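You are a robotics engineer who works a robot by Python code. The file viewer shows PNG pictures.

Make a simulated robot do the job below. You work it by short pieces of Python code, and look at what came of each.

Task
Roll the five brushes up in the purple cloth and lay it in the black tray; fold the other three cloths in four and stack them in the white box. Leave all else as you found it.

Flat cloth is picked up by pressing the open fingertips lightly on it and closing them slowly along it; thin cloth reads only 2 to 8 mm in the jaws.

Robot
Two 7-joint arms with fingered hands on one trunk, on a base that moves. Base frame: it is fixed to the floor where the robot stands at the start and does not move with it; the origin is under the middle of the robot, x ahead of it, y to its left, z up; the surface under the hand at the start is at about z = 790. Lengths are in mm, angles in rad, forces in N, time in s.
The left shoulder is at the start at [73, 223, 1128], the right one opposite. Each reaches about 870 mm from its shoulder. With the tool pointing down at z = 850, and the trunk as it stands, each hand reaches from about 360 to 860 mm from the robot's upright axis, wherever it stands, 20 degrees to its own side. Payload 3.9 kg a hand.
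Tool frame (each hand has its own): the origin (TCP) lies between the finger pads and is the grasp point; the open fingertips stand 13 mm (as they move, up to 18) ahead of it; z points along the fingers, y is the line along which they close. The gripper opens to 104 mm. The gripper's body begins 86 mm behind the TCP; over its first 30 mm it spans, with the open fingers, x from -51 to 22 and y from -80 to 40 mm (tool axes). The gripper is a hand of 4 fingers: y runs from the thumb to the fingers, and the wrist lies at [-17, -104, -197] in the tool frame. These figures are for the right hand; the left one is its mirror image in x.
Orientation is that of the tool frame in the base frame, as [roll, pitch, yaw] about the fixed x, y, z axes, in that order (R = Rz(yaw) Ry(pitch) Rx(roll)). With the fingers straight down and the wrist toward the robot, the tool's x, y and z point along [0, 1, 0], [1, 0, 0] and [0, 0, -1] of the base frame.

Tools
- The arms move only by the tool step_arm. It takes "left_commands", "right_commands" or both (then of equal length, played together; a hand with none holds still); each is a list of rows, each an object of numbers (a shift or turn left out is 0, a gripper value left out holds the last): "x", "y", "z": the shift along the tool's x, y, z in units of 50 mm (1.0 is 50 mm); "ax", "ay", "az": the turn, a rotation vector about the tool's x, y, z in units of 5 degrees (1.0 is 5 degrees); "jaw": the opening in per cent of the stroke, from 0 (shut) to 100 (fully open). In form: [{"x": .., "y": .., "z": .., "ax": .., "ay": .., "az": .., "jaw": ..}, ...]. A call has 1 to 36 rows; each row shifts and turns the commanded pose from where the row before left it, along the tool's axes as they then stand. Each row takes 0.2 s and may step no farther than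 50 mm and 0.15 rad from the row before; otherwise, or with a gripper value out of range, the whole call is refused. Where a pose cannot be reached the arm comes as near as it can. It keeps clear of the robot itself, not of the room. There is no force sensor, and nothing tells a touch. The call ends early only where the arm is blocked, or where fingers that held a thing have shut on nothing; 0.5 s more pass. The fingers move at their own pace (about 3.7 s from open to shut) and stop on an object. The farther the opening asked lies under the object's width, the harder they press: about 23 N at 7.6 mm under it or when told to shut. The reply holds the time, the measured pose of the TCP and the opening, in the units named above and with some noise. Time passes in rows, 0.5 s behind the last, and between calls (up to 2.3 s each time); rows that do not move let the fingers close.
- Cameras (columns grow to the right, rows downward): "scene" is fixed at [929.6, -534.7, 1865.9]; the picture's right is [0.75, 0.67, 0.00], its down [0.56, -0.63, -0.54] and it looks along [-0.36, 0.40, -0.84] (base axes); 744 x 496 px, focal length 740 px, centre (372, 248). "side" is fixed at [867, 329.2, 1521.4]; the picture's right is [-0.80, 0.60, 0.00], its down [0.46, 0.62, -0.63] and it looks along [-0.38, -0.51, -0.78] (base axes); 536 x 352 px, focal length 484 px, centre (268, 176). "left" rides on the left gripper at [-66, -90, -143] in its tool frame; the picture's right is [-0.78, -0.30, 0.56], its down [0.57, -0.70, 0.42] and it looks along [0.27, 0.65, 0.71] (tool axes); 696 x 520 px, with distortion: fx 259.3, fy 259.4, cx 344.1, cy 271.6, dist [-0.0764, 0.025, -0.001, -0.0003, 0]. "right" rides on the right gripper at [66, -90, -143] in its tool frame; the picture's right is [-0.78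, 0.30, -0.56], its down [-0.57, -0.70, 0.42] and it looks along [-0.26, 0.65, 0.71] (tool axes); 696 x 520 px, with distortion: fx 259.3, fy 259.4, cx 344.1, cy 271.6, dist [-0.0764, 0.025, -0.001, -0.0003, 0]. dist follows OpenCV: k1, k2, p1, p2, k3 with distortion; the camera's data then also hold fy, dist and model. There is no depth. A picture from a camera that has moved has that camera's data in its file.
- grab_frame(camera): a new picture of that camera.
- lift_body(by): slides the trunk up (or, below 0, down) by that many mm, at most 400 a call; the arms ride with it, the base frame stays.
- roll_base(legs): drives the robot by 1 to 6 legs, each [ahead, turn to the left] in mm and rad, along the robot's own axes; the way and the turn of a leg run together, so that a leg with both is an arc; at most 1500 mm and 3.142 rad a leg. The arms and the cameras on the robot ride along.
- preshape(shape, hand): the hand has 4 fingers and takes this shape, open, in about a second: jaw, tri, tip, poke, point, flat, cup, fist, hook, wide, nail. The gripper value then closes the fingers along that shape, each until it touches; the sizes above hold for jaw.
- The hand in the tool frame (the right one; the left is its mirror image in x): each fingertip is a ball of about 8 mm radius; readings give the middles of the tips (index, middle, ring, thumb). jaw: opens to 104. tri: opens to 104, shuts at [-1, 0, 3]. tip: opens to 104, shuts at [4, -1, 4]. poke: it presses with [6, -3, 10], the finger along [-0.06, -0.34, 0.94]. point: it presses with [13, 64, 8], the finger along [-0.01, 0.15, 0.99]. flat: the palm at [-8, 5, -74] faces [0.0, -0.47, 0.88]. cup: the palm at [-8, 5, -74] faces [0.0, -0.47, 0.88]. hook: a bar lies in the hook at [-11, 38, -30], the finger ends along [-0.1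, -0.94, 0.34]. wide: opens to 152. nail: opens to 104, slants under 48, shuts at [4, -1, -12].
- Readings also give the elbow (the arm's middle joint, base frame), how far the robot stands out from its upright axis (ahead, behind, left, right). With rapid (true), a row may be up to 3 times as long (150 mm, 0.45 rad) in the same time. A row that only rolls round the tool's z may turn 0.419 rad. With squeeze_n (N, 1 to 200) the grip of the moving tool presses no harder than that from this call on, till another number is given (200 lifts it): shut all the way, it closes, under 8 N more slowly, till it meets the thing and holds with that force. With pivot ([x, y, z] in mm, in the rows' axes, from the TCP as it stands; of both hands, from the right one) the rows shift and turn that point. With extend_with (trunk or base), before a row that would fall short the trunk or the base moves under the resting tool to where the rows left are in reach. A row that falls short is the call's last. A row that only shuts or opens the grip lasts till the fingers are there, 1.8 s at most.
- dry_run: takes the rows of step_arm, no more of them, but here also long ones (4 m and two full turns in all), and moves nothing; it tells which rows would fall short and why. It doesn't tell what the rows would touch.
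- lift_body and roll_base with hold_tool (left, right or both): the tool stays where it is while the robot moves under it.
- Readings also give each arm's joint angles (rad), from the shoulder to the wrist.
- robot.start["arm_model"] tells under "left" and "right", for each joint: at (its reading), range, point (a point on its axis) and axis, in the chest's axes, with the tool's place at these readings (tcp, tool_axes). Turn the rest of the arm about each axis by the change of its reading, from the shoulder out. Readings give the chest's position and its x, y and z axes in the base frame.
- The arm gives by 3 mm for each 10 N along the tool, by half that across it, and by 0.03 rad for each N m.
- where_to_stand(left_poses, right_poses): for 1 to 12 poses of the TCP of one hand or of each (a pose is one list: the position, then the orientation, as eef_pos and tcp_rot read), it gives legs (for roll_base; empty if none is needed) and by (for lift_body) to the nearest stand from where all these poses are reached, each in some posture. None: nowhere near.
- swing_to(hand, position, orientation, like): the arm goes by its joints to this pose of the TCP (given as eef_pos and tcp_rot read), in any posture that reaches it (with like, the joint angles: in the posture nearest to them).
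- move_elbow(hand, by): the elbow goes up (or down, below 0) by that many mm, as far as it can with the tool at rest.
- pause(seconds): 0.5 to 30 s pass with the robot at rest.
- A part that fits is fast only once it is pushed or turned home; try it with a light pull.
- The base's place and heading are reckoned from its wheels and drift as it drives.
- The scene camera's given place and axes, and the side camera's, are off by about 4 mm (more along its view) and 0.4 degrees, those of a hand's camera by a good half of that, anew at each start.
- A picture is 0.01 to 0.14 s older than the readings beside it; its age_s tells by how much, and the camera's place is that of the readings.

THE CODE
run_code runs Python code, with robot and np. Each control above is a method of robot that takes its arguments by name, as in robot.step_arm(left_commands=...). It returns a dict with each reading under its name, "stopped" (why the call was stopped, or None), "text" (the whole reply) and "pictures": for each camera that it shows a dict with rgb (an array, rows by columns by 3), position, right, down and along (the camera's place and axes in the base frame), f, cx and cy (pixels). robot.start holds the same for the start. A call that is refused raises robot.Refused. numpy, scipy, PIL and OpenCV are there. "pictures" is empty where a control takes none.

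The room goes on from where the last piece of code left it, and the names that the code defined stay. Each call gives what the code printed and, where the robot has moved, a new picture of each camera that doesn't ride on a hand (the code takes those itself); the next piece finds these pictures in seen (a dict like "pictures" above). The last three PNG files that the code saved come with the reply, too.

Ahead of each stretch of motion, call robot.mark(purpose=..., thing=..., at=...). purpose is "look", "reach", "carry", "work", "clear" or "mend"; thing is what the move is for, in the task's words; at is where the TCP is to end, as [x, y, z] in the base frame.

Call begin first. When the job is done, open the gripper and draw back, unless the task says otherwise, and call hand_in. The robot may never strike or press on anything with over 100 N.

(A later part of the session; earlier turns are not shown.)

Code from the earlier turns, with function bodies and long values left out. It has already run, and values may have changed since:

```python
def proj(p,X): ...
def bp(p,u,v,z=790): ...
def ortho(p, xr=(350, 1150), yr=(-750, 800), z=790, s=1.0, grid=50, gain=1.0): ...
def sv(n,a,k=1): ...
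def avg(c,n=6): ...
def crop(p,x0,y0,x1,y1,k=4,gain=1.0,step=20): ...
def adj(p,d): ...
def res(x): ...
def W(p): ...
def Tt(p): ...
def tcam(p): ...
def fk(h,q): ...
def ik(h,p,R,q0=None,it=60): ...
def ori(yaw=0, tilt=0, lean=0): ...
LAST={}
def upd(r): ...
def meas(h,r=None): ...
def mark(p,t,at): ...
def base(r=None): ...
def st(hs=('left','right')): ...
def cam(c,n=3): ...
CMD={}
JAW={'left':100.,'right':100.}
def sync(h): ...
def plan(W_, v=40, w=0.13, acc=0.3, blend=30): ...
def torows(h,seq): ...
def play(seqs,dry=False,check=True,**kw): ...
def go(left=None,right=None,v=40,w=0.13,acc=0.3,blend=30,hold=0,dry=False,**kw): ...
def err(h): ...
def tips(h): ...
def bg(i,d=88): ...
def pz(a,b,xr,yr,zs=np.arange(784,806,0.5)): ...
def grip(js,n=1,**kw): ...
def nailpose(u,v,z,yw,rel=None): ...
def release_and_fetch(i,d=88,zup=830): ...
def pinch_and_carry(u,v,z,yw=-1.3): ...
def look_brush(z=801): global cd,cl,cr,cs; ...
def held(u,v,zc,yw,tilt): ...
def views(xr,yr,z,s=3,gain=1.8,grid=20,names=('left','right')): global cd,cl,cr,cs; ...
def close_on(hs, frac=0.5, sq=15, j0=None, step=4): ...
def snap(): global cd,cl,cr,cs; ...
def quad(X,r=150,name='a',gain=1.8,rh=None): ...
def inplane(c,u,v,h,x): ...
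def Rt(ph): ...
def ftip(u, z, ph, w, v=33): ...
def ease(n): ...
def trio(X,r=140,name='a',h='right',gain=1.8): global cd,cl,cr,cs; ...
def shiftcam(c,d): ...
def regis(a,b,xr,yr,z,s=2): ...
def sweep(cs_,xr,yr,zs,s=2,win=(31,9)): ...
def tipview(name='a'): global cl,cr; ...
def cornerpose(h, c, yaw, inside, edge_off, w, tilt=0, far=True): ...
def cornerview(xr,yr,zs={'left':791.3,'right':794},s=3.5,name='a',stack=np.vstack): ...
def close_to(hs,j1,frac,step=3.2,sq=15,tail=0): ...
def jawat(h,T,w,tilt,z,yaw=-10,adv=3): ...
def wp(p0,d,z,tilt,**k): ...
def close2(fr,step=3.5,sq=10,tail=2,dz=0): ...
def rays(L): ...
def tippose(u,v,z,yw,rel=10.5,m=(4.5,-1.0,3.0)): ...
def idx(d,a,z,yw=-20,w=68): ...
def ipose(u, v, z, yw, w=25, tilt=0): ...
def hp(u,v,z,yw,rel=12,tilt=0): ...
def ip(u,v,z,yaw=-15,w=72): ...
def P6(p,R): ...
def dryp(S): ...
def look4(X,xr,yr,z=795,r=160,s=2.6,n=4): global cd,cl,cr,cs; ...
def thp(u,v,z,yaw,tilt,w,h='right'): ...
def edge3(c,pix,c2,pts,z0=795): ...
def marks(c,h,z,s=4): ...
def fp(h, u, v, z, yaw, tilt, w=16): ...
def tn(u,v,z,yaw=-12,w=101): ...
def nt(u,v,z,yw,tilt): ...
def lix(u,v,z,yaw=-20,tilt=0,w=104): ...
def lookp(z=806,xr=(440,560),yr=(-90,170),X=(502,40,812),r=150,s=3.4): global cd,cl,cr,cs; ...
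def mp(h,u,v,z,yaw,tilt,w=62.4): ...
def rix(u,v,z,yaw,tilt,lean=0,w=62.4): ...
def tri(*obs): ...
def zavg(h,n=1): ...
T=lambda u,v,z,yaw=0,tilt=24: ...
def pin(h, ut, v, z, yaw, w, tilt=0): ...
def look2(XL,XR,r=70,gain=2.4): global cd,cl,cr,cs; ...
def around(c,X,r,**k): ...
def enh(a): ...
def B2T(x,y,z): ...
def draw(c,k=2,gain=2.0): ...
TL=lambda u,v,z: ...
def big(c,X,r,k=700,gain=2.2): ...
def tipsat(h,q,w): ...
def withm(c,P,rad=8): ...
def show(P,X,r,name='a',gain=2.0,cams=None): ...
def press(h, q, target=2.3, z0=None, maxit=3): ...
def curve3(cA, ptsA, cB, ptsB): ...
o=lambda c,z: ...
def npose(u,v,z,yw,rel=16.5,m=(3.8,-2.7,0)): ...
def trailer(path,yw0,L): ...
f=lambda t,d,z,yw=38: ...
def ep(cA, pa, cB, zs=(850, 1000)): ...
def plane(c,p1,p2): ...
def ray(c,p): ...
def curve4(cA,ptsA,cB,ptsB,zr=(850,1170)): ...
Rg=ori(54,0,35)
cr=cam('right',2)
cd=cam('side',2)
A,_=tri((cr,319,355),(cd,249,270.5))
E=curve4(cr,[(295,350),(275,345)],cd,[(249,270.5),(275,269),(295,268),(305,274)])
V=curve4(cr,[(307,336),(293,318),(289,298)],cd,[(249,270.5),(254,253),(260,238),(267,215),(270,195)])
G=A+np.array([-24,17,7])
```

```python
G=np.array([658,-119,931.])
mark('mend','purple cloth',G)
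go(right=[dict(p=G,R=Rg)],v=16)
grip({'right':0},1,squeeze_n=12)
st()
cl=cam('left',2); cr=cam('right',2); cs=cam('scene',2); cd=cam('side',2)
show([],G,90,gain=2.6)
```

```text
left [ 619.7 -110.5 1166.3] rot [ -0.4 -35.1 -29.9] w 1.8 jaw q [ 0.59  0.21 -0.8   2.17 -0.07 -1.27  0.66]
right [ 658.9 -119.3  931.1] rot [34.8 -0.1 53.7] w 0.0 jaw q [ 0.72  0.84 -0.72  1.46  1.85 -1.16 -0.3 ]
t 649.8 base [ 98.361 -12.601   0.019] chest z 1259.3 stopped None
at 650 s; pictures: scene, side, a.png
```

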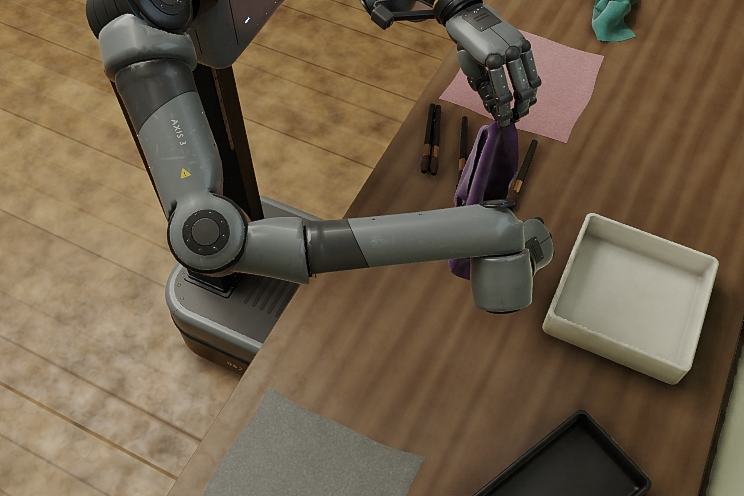

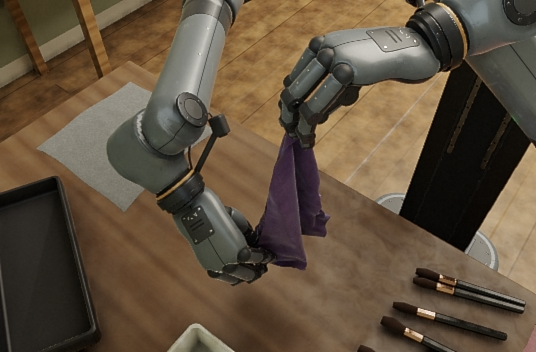

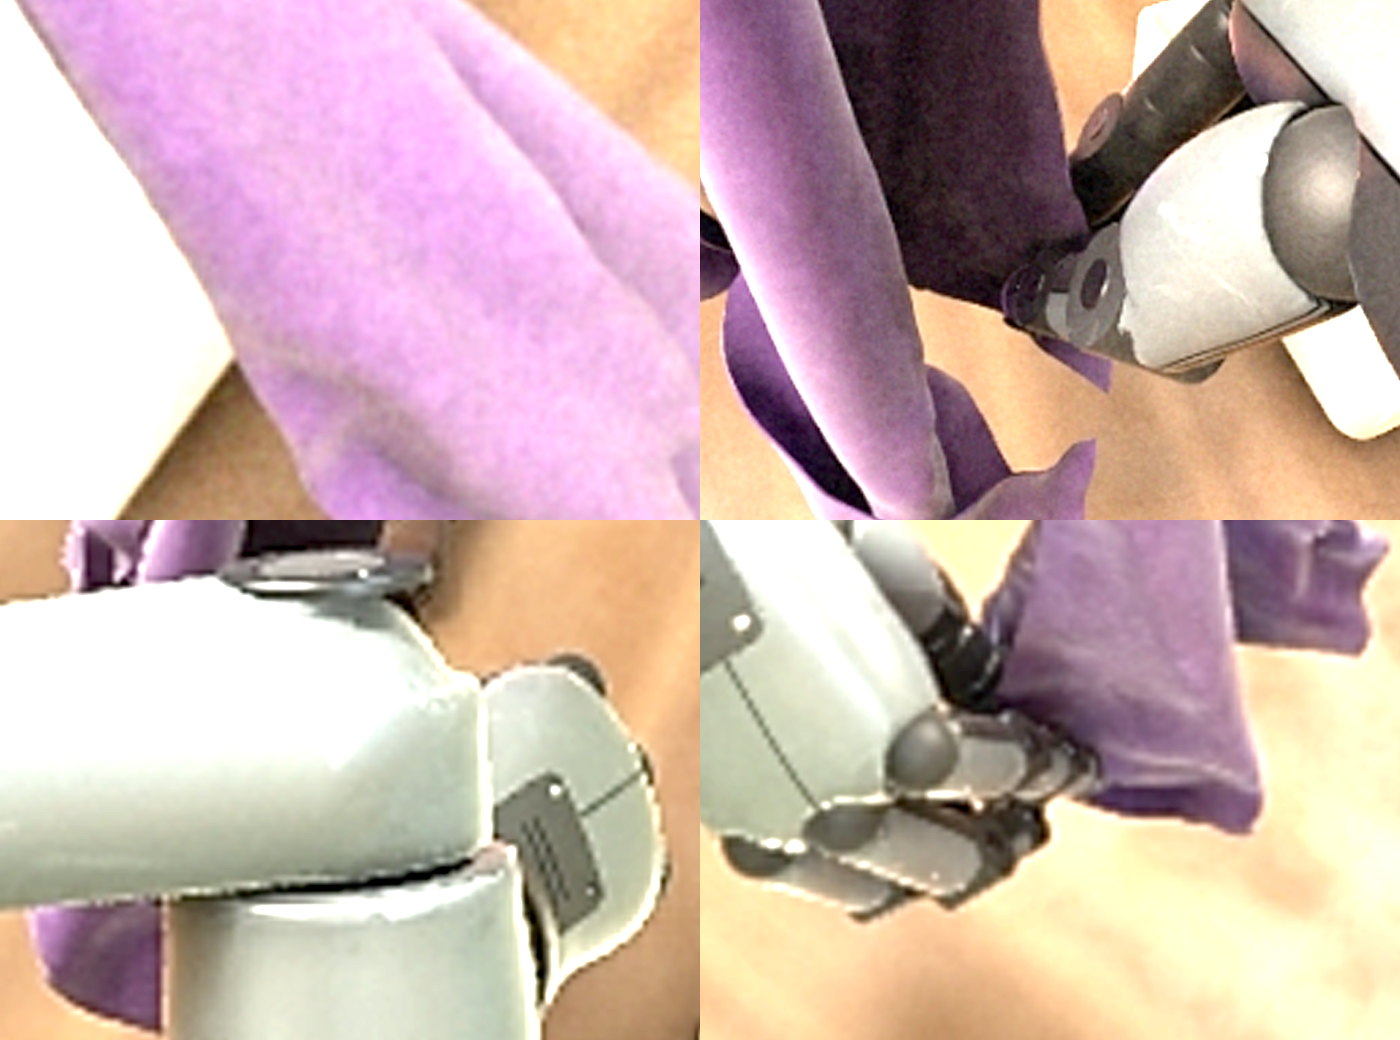

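```python
print(LAST['right_fingertips'])
pl,Rl=CMD['left']; pr,Rr=CMD['right']
L1=np.array([480,-215,1075.]); R1_=np.array([712,-215,1075.])
wl=[];wr=[]
for t in (0.33,0.66,1.0):
    c=(pl+pr)/2*(1-t)+(L1+R1_)/2*t
    d0=(pr-pl)/np.linalg.norm(pr-pl); a0=np.arctan2(-d0[2],np.hypot(d0[0],d0[1])); a=a0*(1-t); az=np.arctan2(d0[1],d0[0])*(1-t)
    d=np.array([np.cos(a)*np.cos(az),np.cos(a)*np.sin(az),-np.sin(a)])*(232 if t==1 else 226)/2
    wl.append(dict(p=c-d,R=ori(-30-5*t,35-25*t),r=40)); wr.append(dict(p=c+d,R=ori(54+22*t,0,35-25*t)))
print([ (a['p'].round(),b['p'].round()) for a,b in zip(wl,wr)])
go(left=wl,right=wr,v=22,dry=True)
dryp({'left':[(w['p'],w['R']) for w in wl]+[([465,-120,900],ori(-20,3)),([455,-25,808],ori(-5))],'right':[(w['p'],w['R']) for w in wr]+[([697,-120,900],ori(76,0,5)),([687,-25,808],ori(76))]});
```

```text
[[7.3, 3.6, 4.5], [-11.4, 1.0, 5.3], [-29.0, 0.0, 1.1], [0.0, -8.7, 4.2]]
[(array([ 559., -137., 1148.]), array([ 691., -158.,  966.])), (array([ 511., -173., 1118.]), array([ 711., -189., 1014.])), (array([ 480., -215., 1075.]), array([ 712., -215., 1075.]))]
DRY 12 rows: every row is in reach
every row is in reach
at 653 s; pictures: scene, side
```

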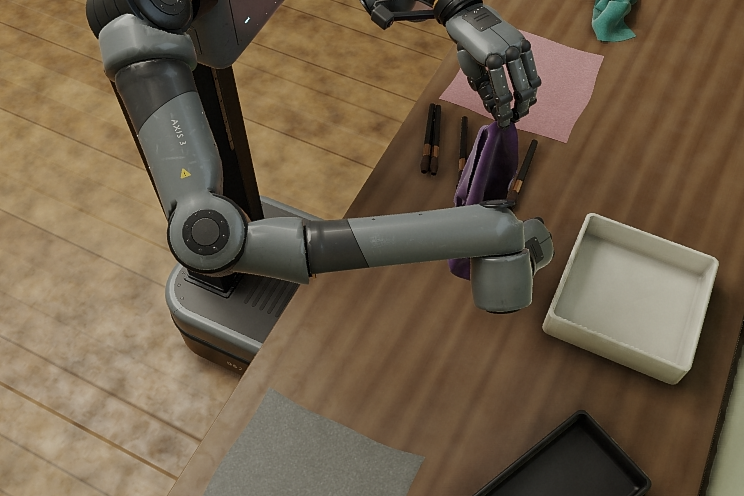

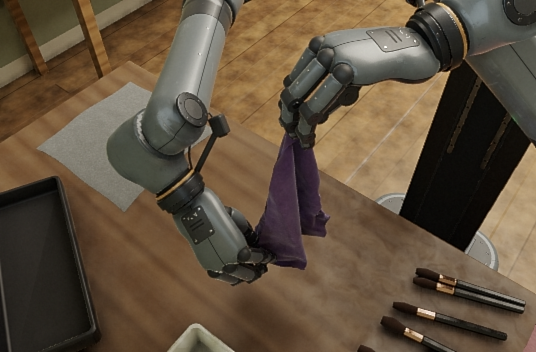

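```python
mark('mend','purple cloth',R1_)
go(left=wl,right=wr,v=22); st(); print(LAST['right_fingertips'])
cl=cam('left',2); cr=cam('right',2); cs=cam('scene',2); cd=cam('side',2)
show([],(596,-215,960),240,gain=2.4)
```

```text
left [ 479.7 -215.4 1075.7] rot [  0.3 -10.  -34.9] w 1.8 jaw q [ 1.06  0.2  -1.25  2.1   0.33 -1.61  1.21]
right [ 712.1 -216.1 1075.2] rot [10.1  0.  75.8] w 0.0 jaw q [ 0.99  1.   -0.64  1.4   1.87 -1.48 -0.71]
t 655.7 base [ 98.361 -12.601   0.019] chest z 1259.1 stopped None
[[7.3, 3.6, 4.5], [-10.5, 2.2, 5.4], [-29.0, 0.0, 1.1], [-1.2, -8.0, 3.0]]
at 656 s; pictures: scene, side, a.png
```

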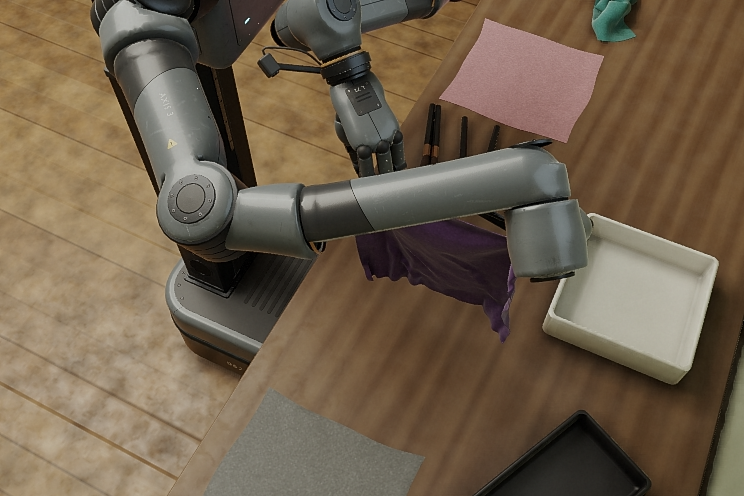

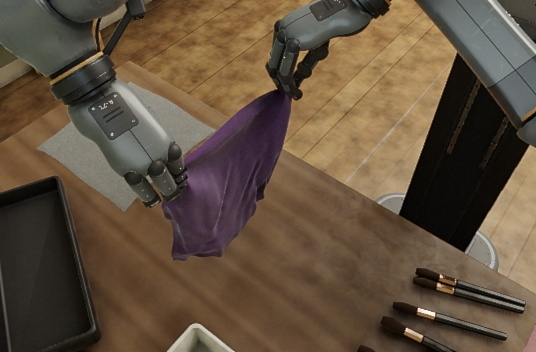

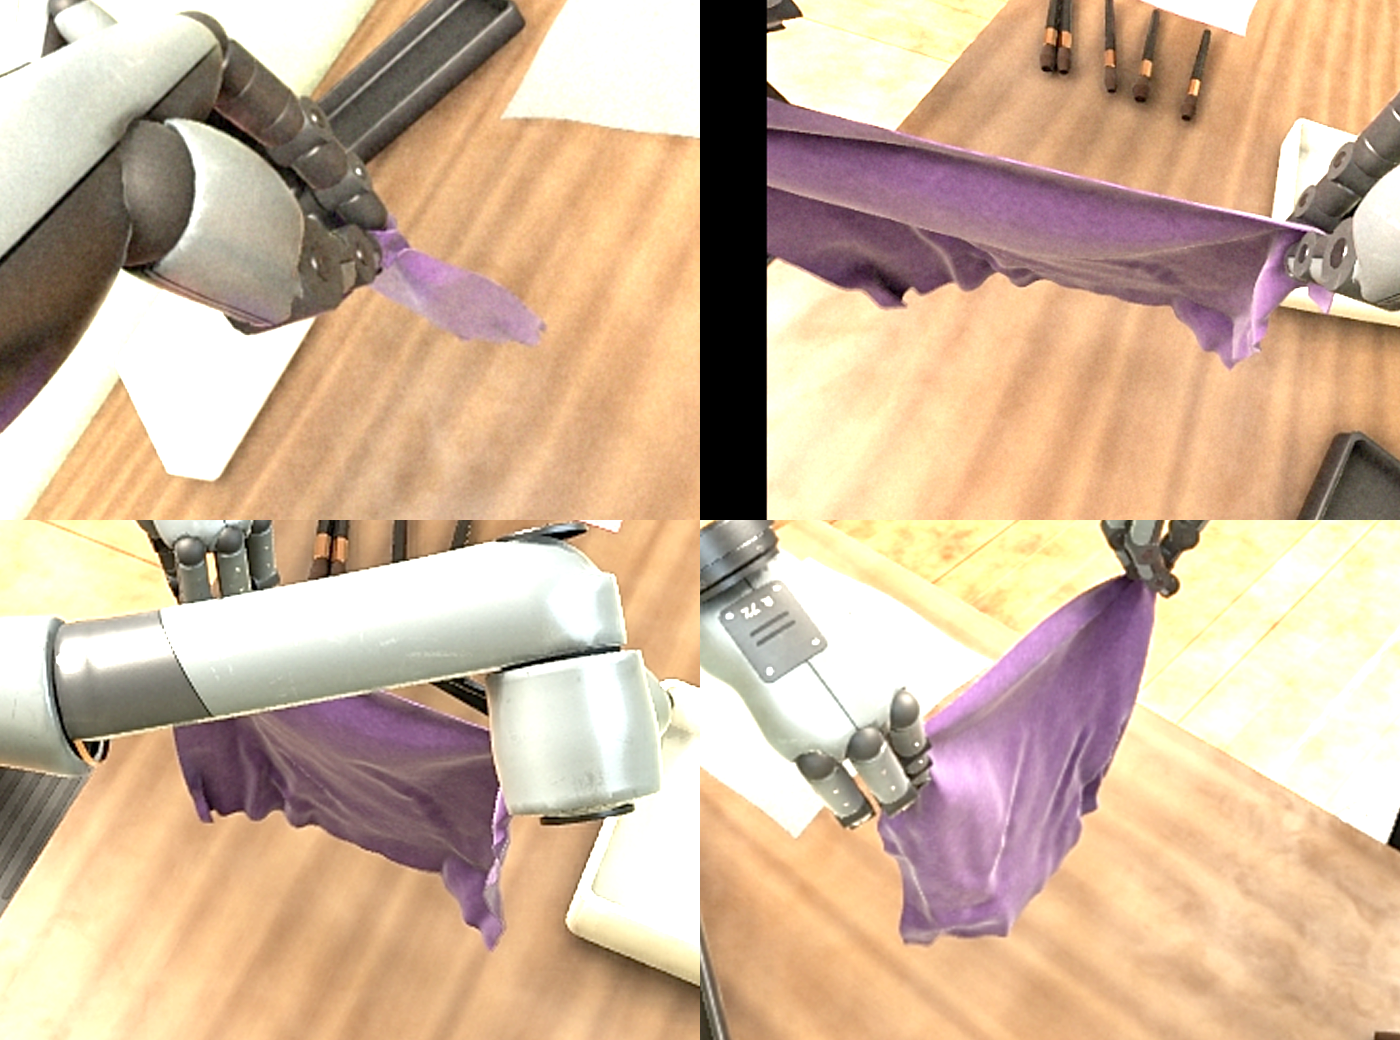

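```python
wl=[dict(p=[470,-258,1015],R=ori(-33,8),r=30),dict(p=[455,-150,895],R=ori(-20,3),r=40),dict(p=[449,-62,826],R=ori(-8,0),r=20),dict(p=[448,-22,812],R=ori(-4,0),v=14)]
wr=[dict(p=[704,-258,1015],R=ori(78,0,8)),dict(p=[691,-150,895],R=ori(80,0,4)),dict(p=[685,-62,828],R=ori(82)),dict(p=[684,-22,815],R=ori(82))]
mark('mend','purple cloth',wr[-1]['p'])
go(left=wl,right=wr,v=24); st()
lookp(z=795,xr=(380,730),yr=(-290,70),X=(550,-120,800),r=220,s=1.9)
```

```text
left [448.1 -22.4 813.4] rot [-0.2 -0.1 -4.3] w 1.8 jaw q [ 0.6   0.63 -1.64  2.09 -0.11 -1.47  1.73]
right [685.2 -22.4 815.4] rot [-0.1 -0.  81.7] w 0.0 jaw q [ 0.8   0.52 -0.98  1.32  1.38 -0.93 -0.75]
t 660.7 base [ 98.361 -12.601   0.019] chest z 1258.4 stopped None
at 661 s; pictures: scene, side, b.png, c.png
```

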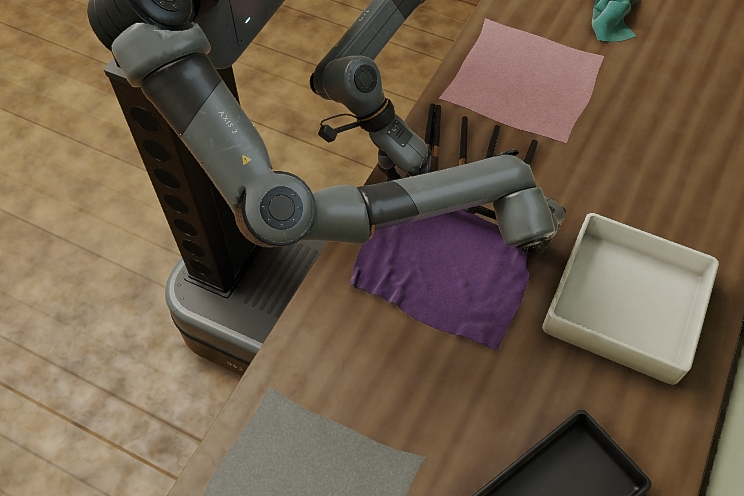

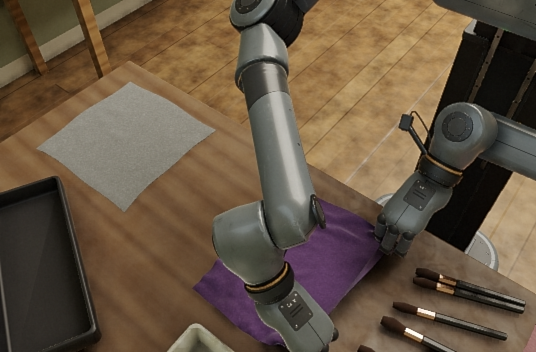

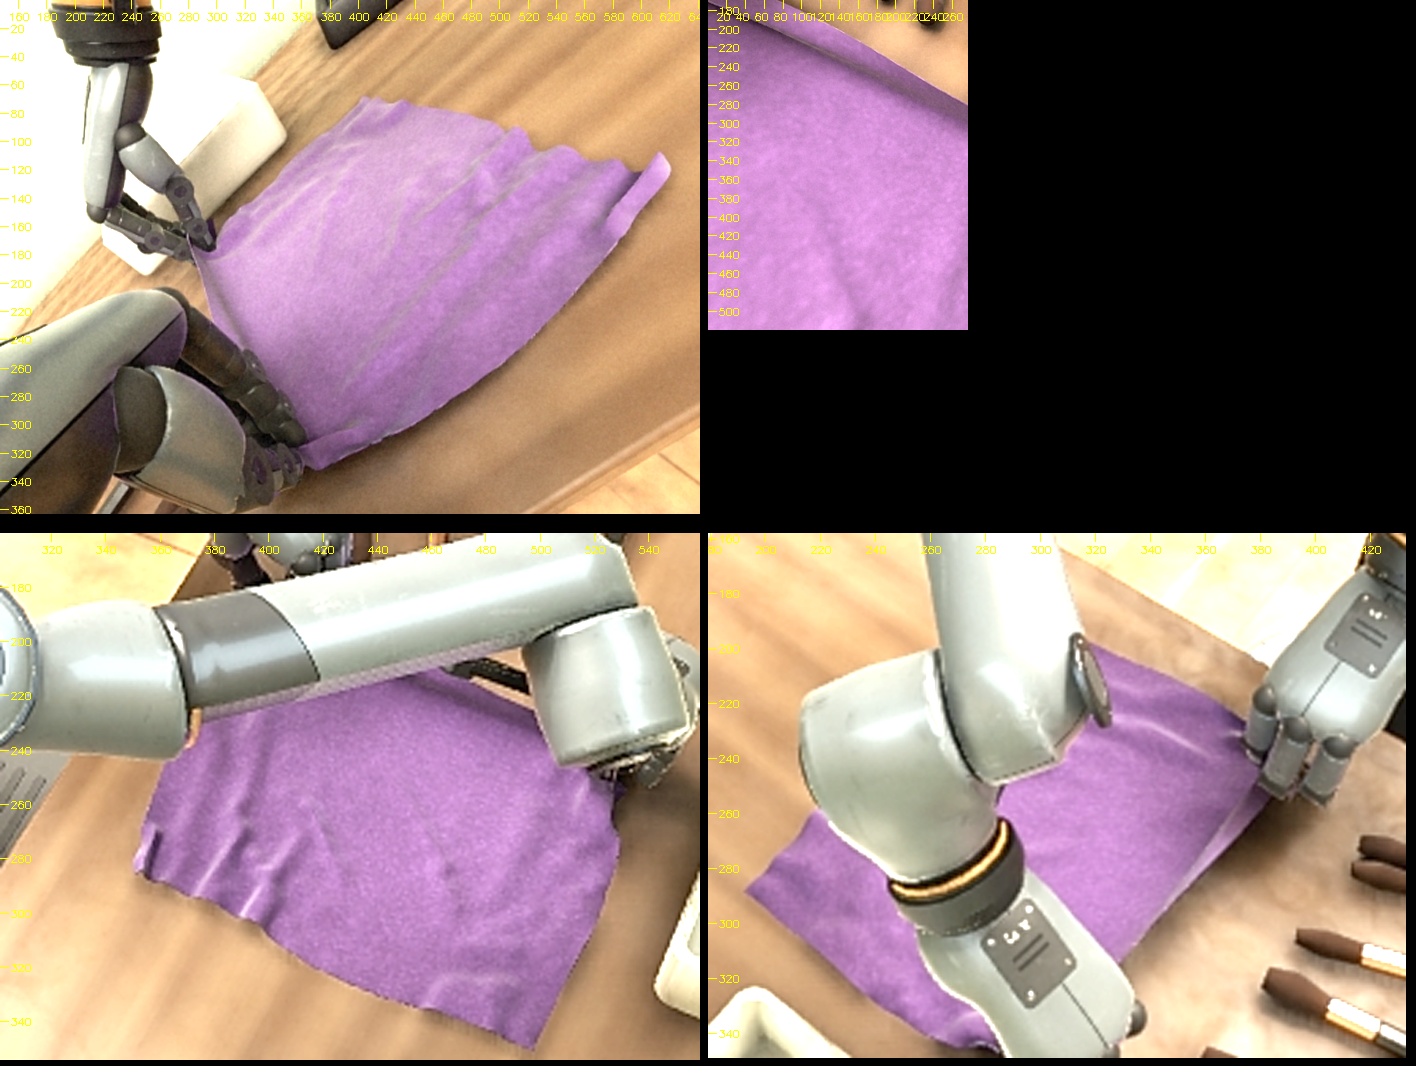

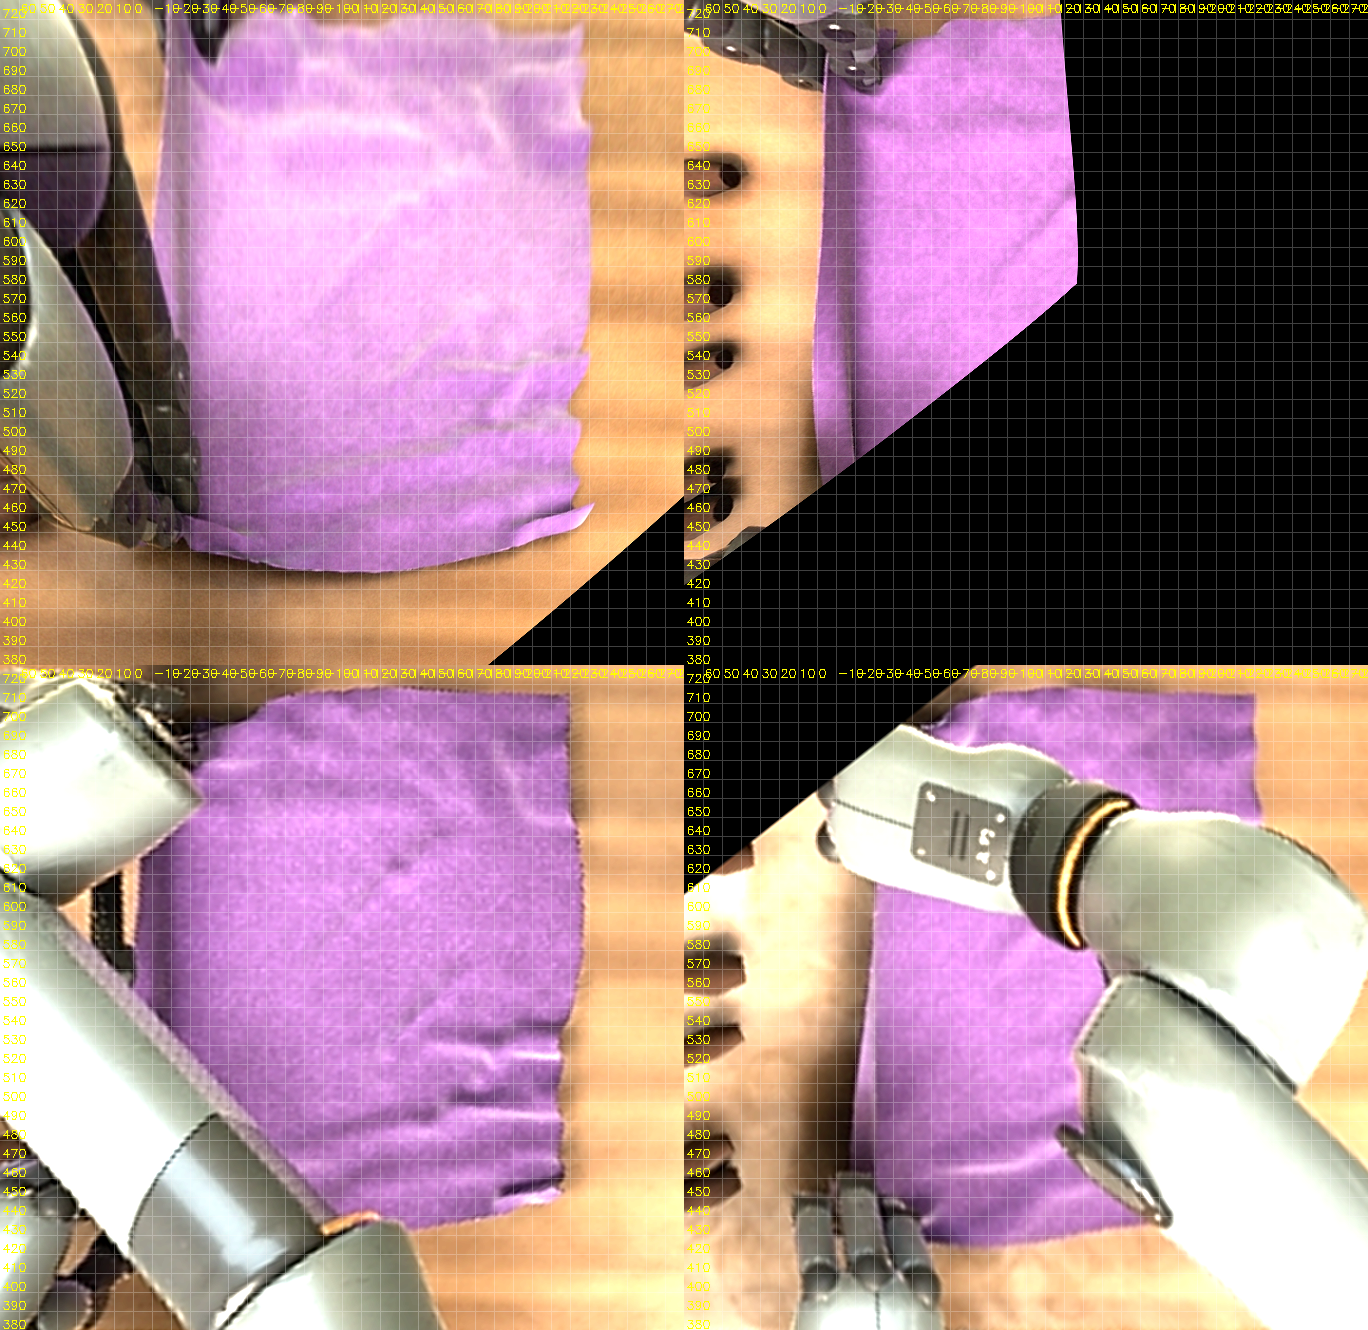

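```python
pl,Rl=CMD['left']; pr,Rr=CMD['right']
Rl=ori(-4,1.0)
mark('clear','purple cloth',[700,0,870])
go(left=[dict(p=[447,-18,802.0],R=Rl)],right=[dict(p=[688,-20,809],R=Rr)],v=6)
print(zavg('left'),zavg('right'))
pl=CMD['left'][0].copy(); pr=CMD['right'][0].copy(); dl=Rl[:,1]*[1,1,0]; dr=Rr[:,1]*[1,1,0]
js=[12,16,20,24,28,32,32]
play({'left':[(pl-dl*0.5*j*1.04+[0,j*0.2,0],Rl,j) for j in js],'right':[(pr+dr*(0.5*min(j,20)*1.04+(j-12)*0.9),Rr,min(j,20)) for j in js]})
print(zavg('left'),zavg('right'))
pl=CMD['left'][0]; pr=CMD['right'][0]
go(left=[dict(p=pl+[0,0,45],r=20,v=20),dict(p=[470,160,920],R=ori(-25),r=70),dict(p=[530,335,915],R=ori(-35))],
   right=[dict(p=pr+[0,0,45]),dict(p=[660,0,890],R=ori(50)),dict(p=[600,20,880],R=ori(15))],v=42)
upd(robot.preshape(shape='nail',hand='right')); JAW['right']=100
st()
lookp(z=797,xr=(380,730),yr=(-250,230),X=(550,0,800),r=260,s=1.45)
```

```text
[ 0.5394612  -0.65477603  1.7       ] [ 0.37848888 -0.15901907 -0.2       ]
[-0.24934263 -0.14156258  1.        ] [ 1.14913822 -0.02751395 -0.1       ]
left [530.1 335.  916.1] rot [  0.1  -0.1 -34.7] w 31.7 jaw q [-0.27  0.7   0.15  2.2   1.01 -1.28 -0.39]
right [600.5  19.8 880. ] rot [-0.1 -0.2 15. ] w 91.1 nail q [ 0.47  0.43 -1.02  1.88  0.08 -1.34  1.  ]
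t 668.4 base [ 98.361 -12.601   0.019] chest z 1258.5 stopped None
at 669 s; pictures: scene, side, b.png, c.png
```

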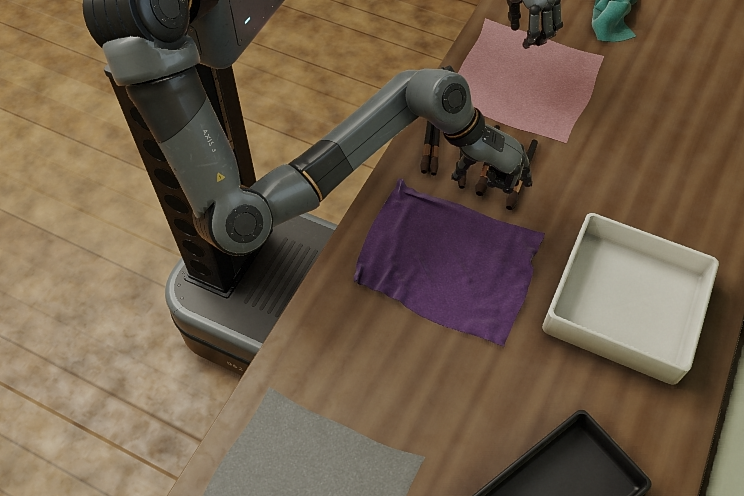

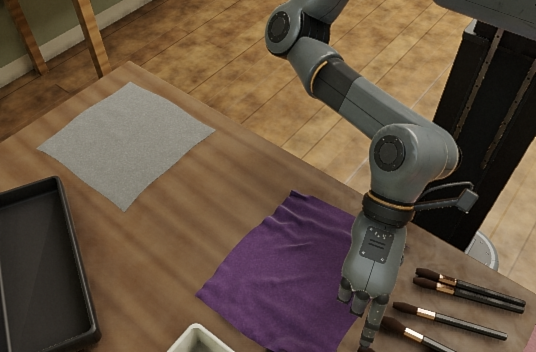

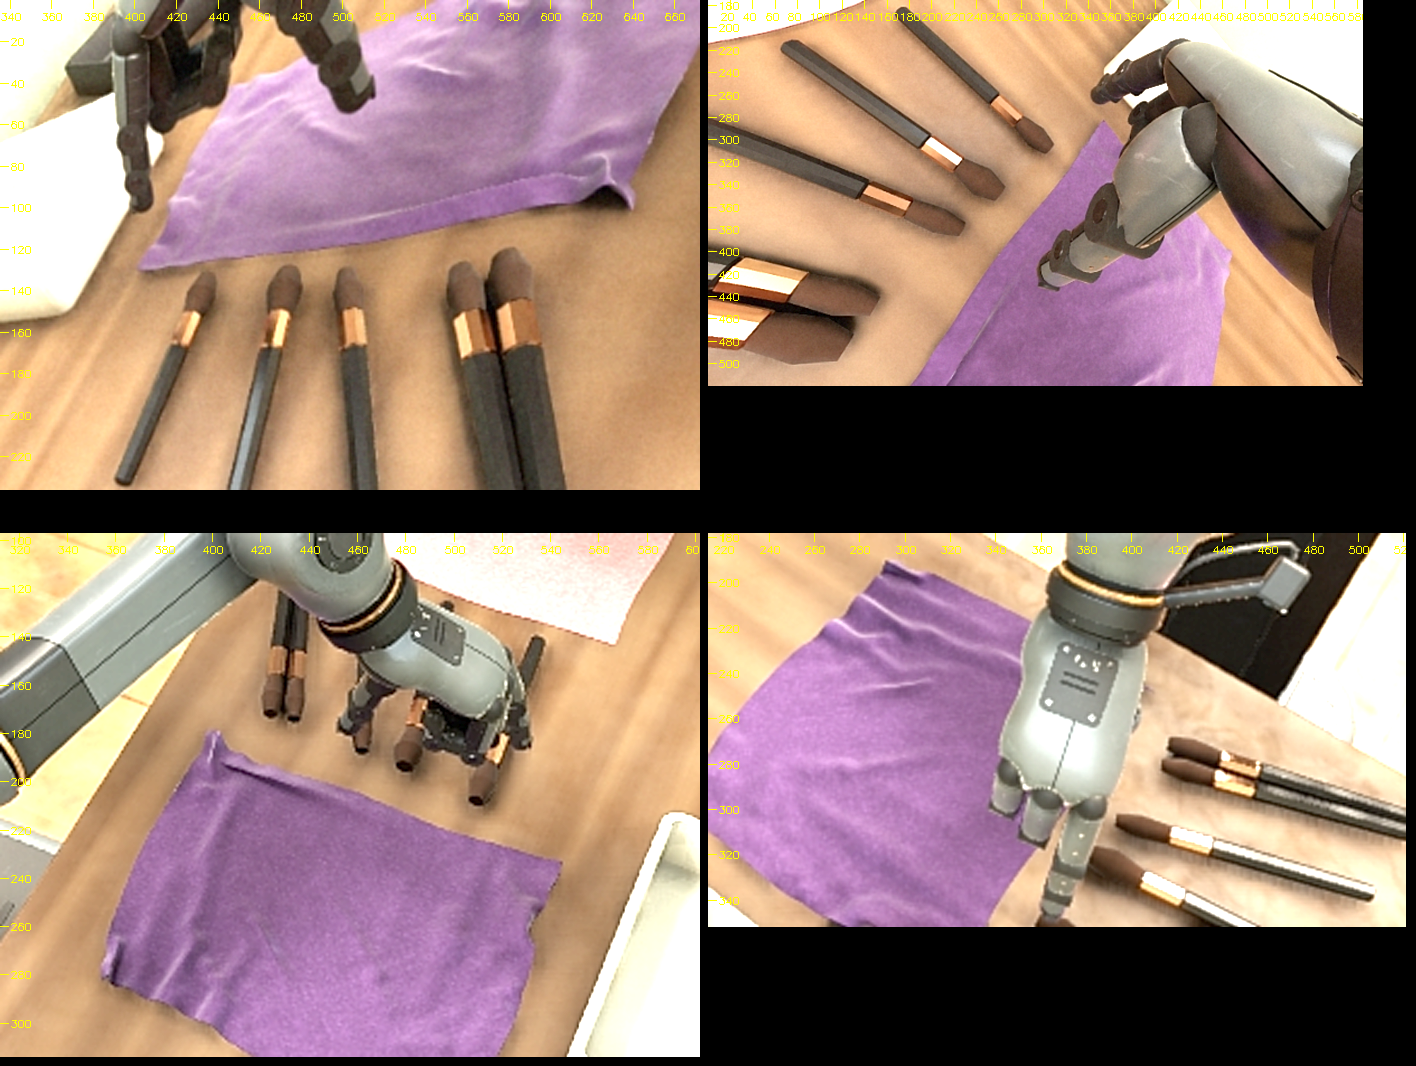

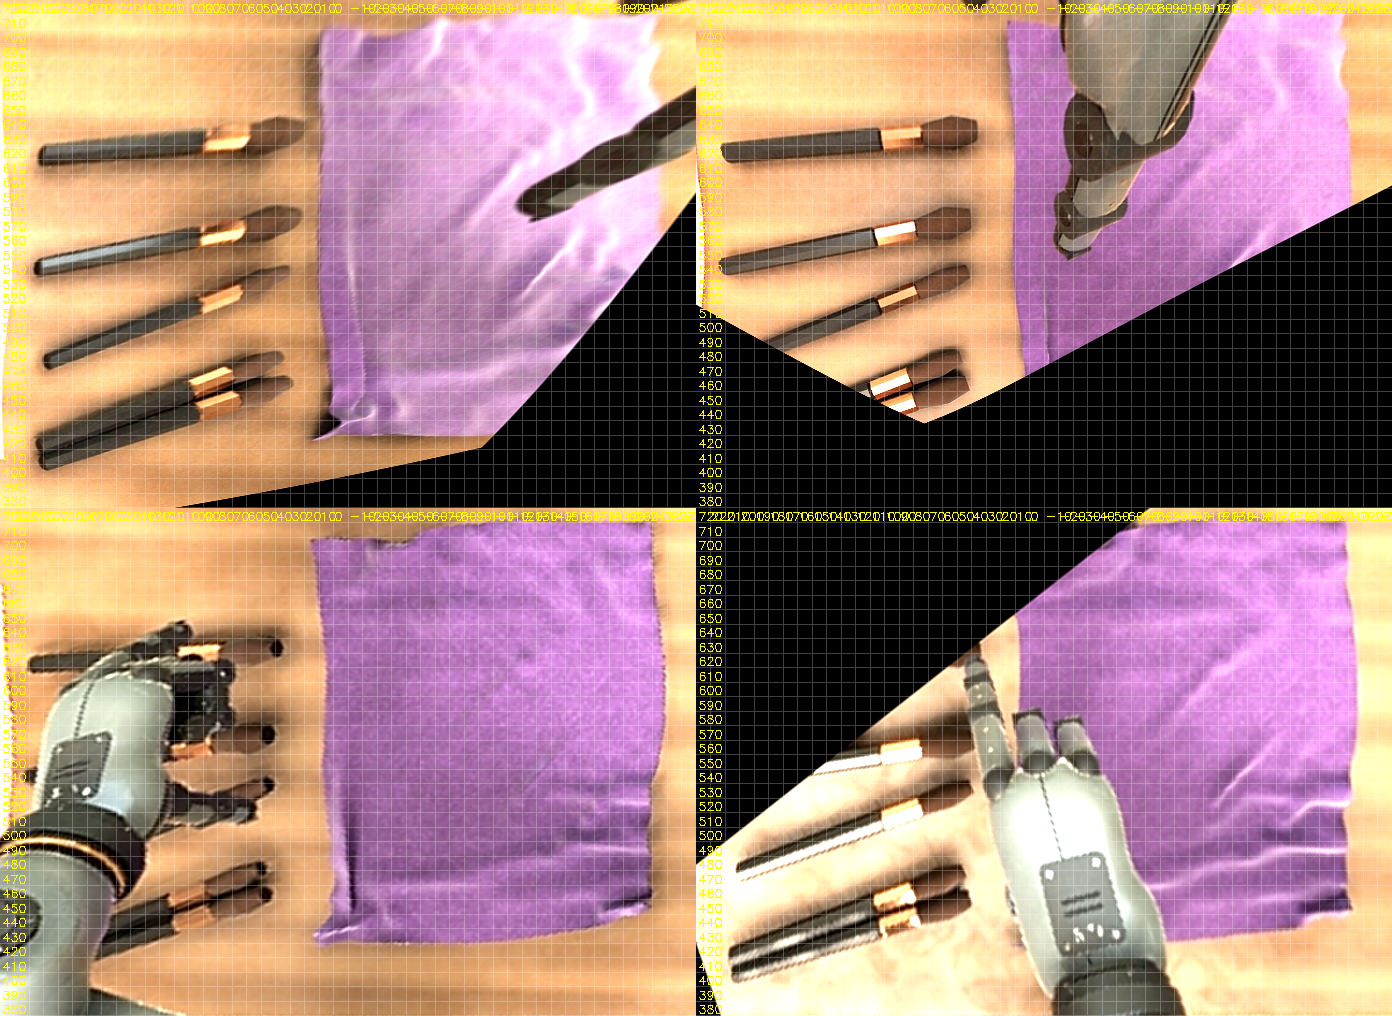

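```python
xr=(395,660); yr=(20,235); s=3.2
sv('c',np.hstack([ortho(c,xr,yr,799.5,s,gain=2.6,grid=10) for c in (cr,cl)]))
xr=(410,735); yr=(-245,30); s=2.5
sv('b',np.hstack([ortho(c,xr,yr,794.5,s,gain=2.6,grid=10) for c in (cs,cr)]))
```

```text
at 669 s; pictures: c.png, b.png
```

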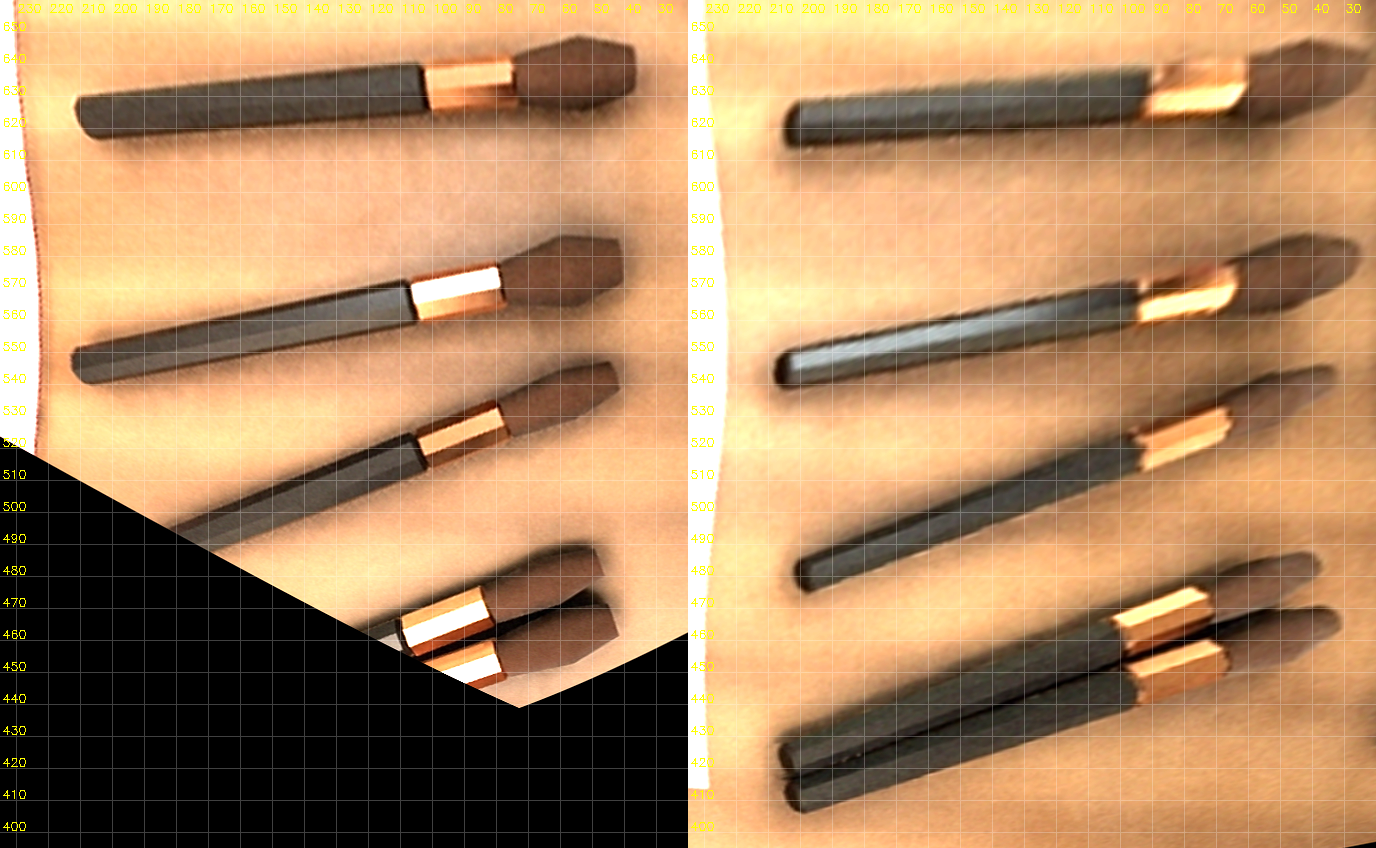

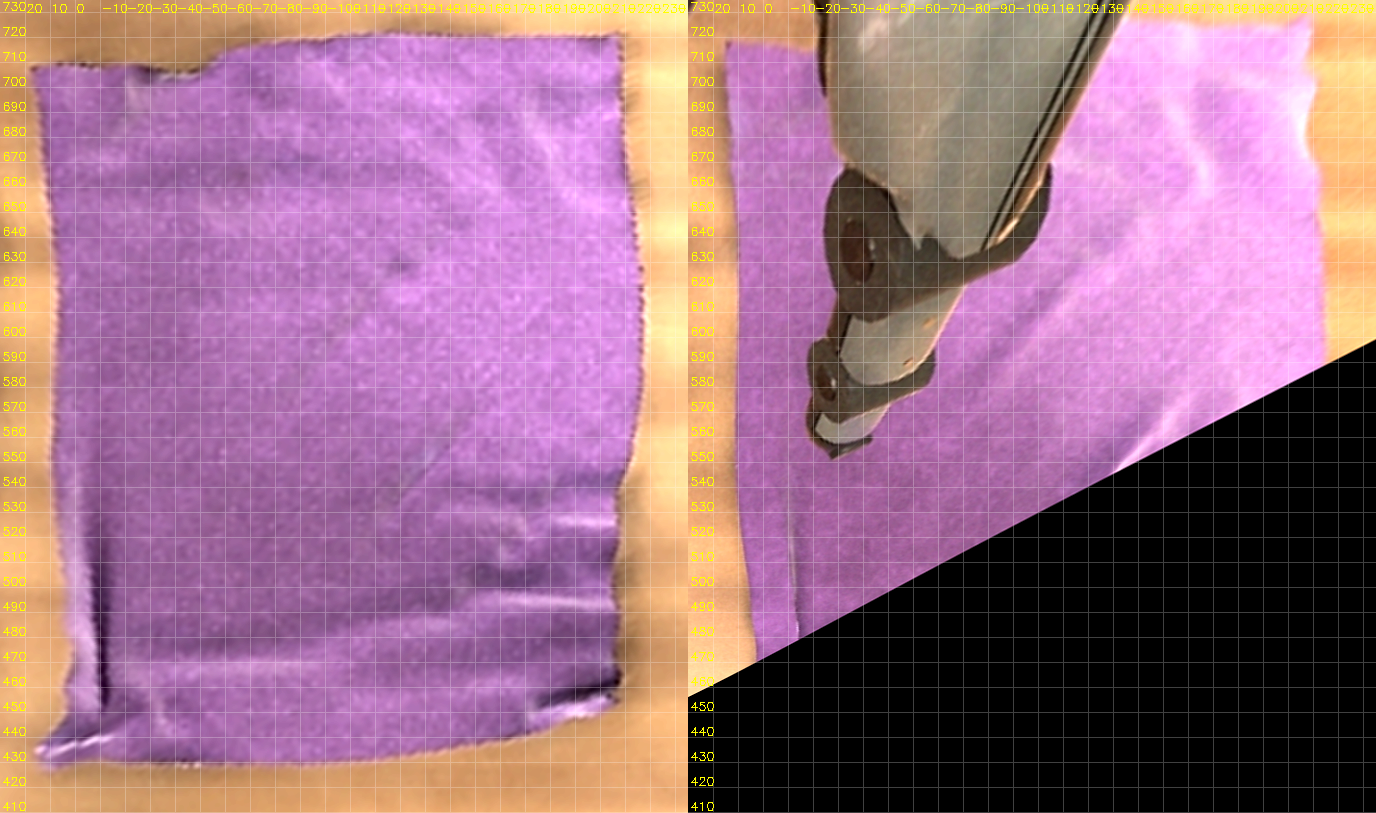

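```python
M=(4.5,-1.1,0)
def NP(u,v,z,yw): return npose(u,v,z,yw,11,M)
q=NP(548.8,195.3,789.2,10.8)
mark('reach','brushes',q['p'])
go(right=[dict(p=q['p']+[8,-25,60],R=q['R'],jaw=22,r=25),dict(p=q['p']+[0,0,22],R=q['R'],r=8),dict(p=q['p']+[0,0,7],R=q['R'],r=2,v=16),dict(p=q['p'],R=q['R'],v=5)],v=35)
print(zavg('right'))
grip({'right':0},1,squeeze_n=5); st()
tip=np.array([578,40.]); d=np.array([548.8,195.3])-tip; L=np.linalg.norm(d); d/=L
if 3<LAST['right_grip_width']<12:
    wps=[dict(NP(*(tip+d*L*np.cos(np.radians(a))),787+L*np.sin(np.radians(a)),10.8),r=30) for a in (5,28,55)]; wps[0]['v']=8; wps[0]['r']=6
    mark('carry','brushes',wps[-1]['p'])
    go(right=wps,v=20); st()
cl=cam('left',2); cr=cam('right',2); cs=cam('scene',2); cd=cam('side',2)
show([],(565,100,850),150)
```

```text
[ 1.16323323  0.26906883 -0.3       ]
left [530.1 335.  916.1] rot [  0.1  -0.1 -34.7] w 31.7 jaw q [-0.27  0.7   0.15  2.2   1.01 -1.28 -0.39]
right [551.1 191.2 788.5] rot [ 0.1 -0.1 -0.2] w 7.5 nail q [ 0.78 -0.06 -1.48  1.22  0.1  -1.36  1.7 ]
t 673.6 base [ 98.361 -12.601   0.019] chest z 1258.7 stopped None
left [530.1 335.  916.1] rot [  0.1  -0.1 -34.7] w 31.7 jaw q [-0.27  0.7   0.15  2.2   1.01 -1.28 -0.39]
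right [563.1 124.3 916.4] rot [ 0.2 -0.2 -0.1] w 7.0 nail q [ 0.85  0.23 -1.32  1.77  0.21 -1.65  1.58]
t 676.3 base [ 98.361 -12.601   0.019] chest z 1258.4 stopped None
at 676 s; pictures: scene, side, a.png
```

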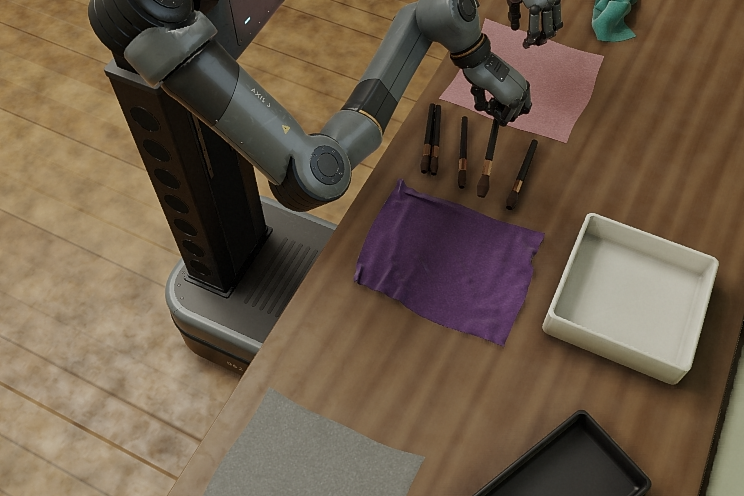

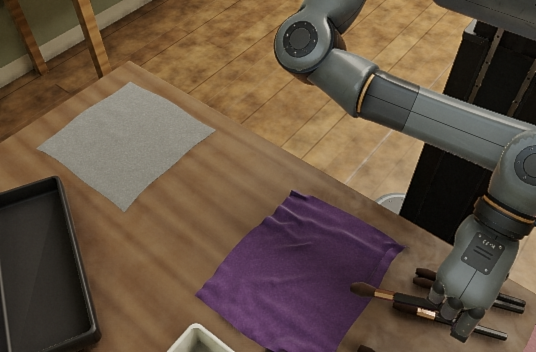

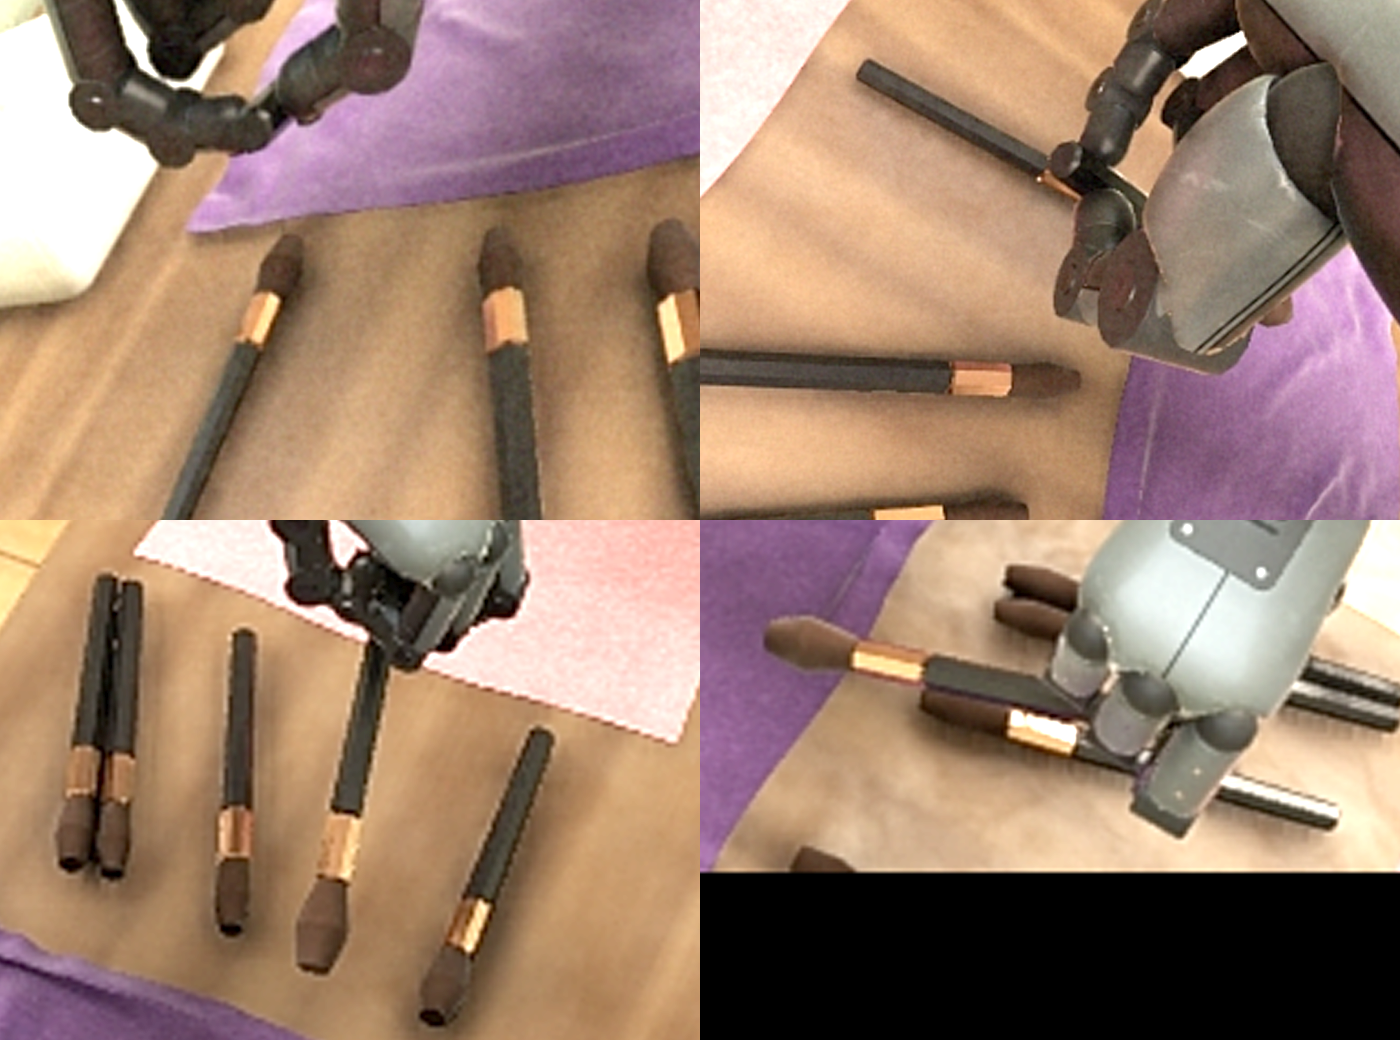

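```python
cs=cam('scene',2); cd=cam('side',2); cr=cam('right',2); cl=cam('left',2)
quad(np.array([575,60,890.]),r=130,name='a',gain=2.2)
print(tri((cs,483,196),(cd,350,287)), tips('right').round())
```

```text
(array([594.8, -16.8, 876.8]), [0.2, 0.2]) [[572. 132. 929.]
 [560. 113. 972.]
 [557.  94. 980.]
 [549. 125. 929.]]
at 676 s; pictures: a.png
```

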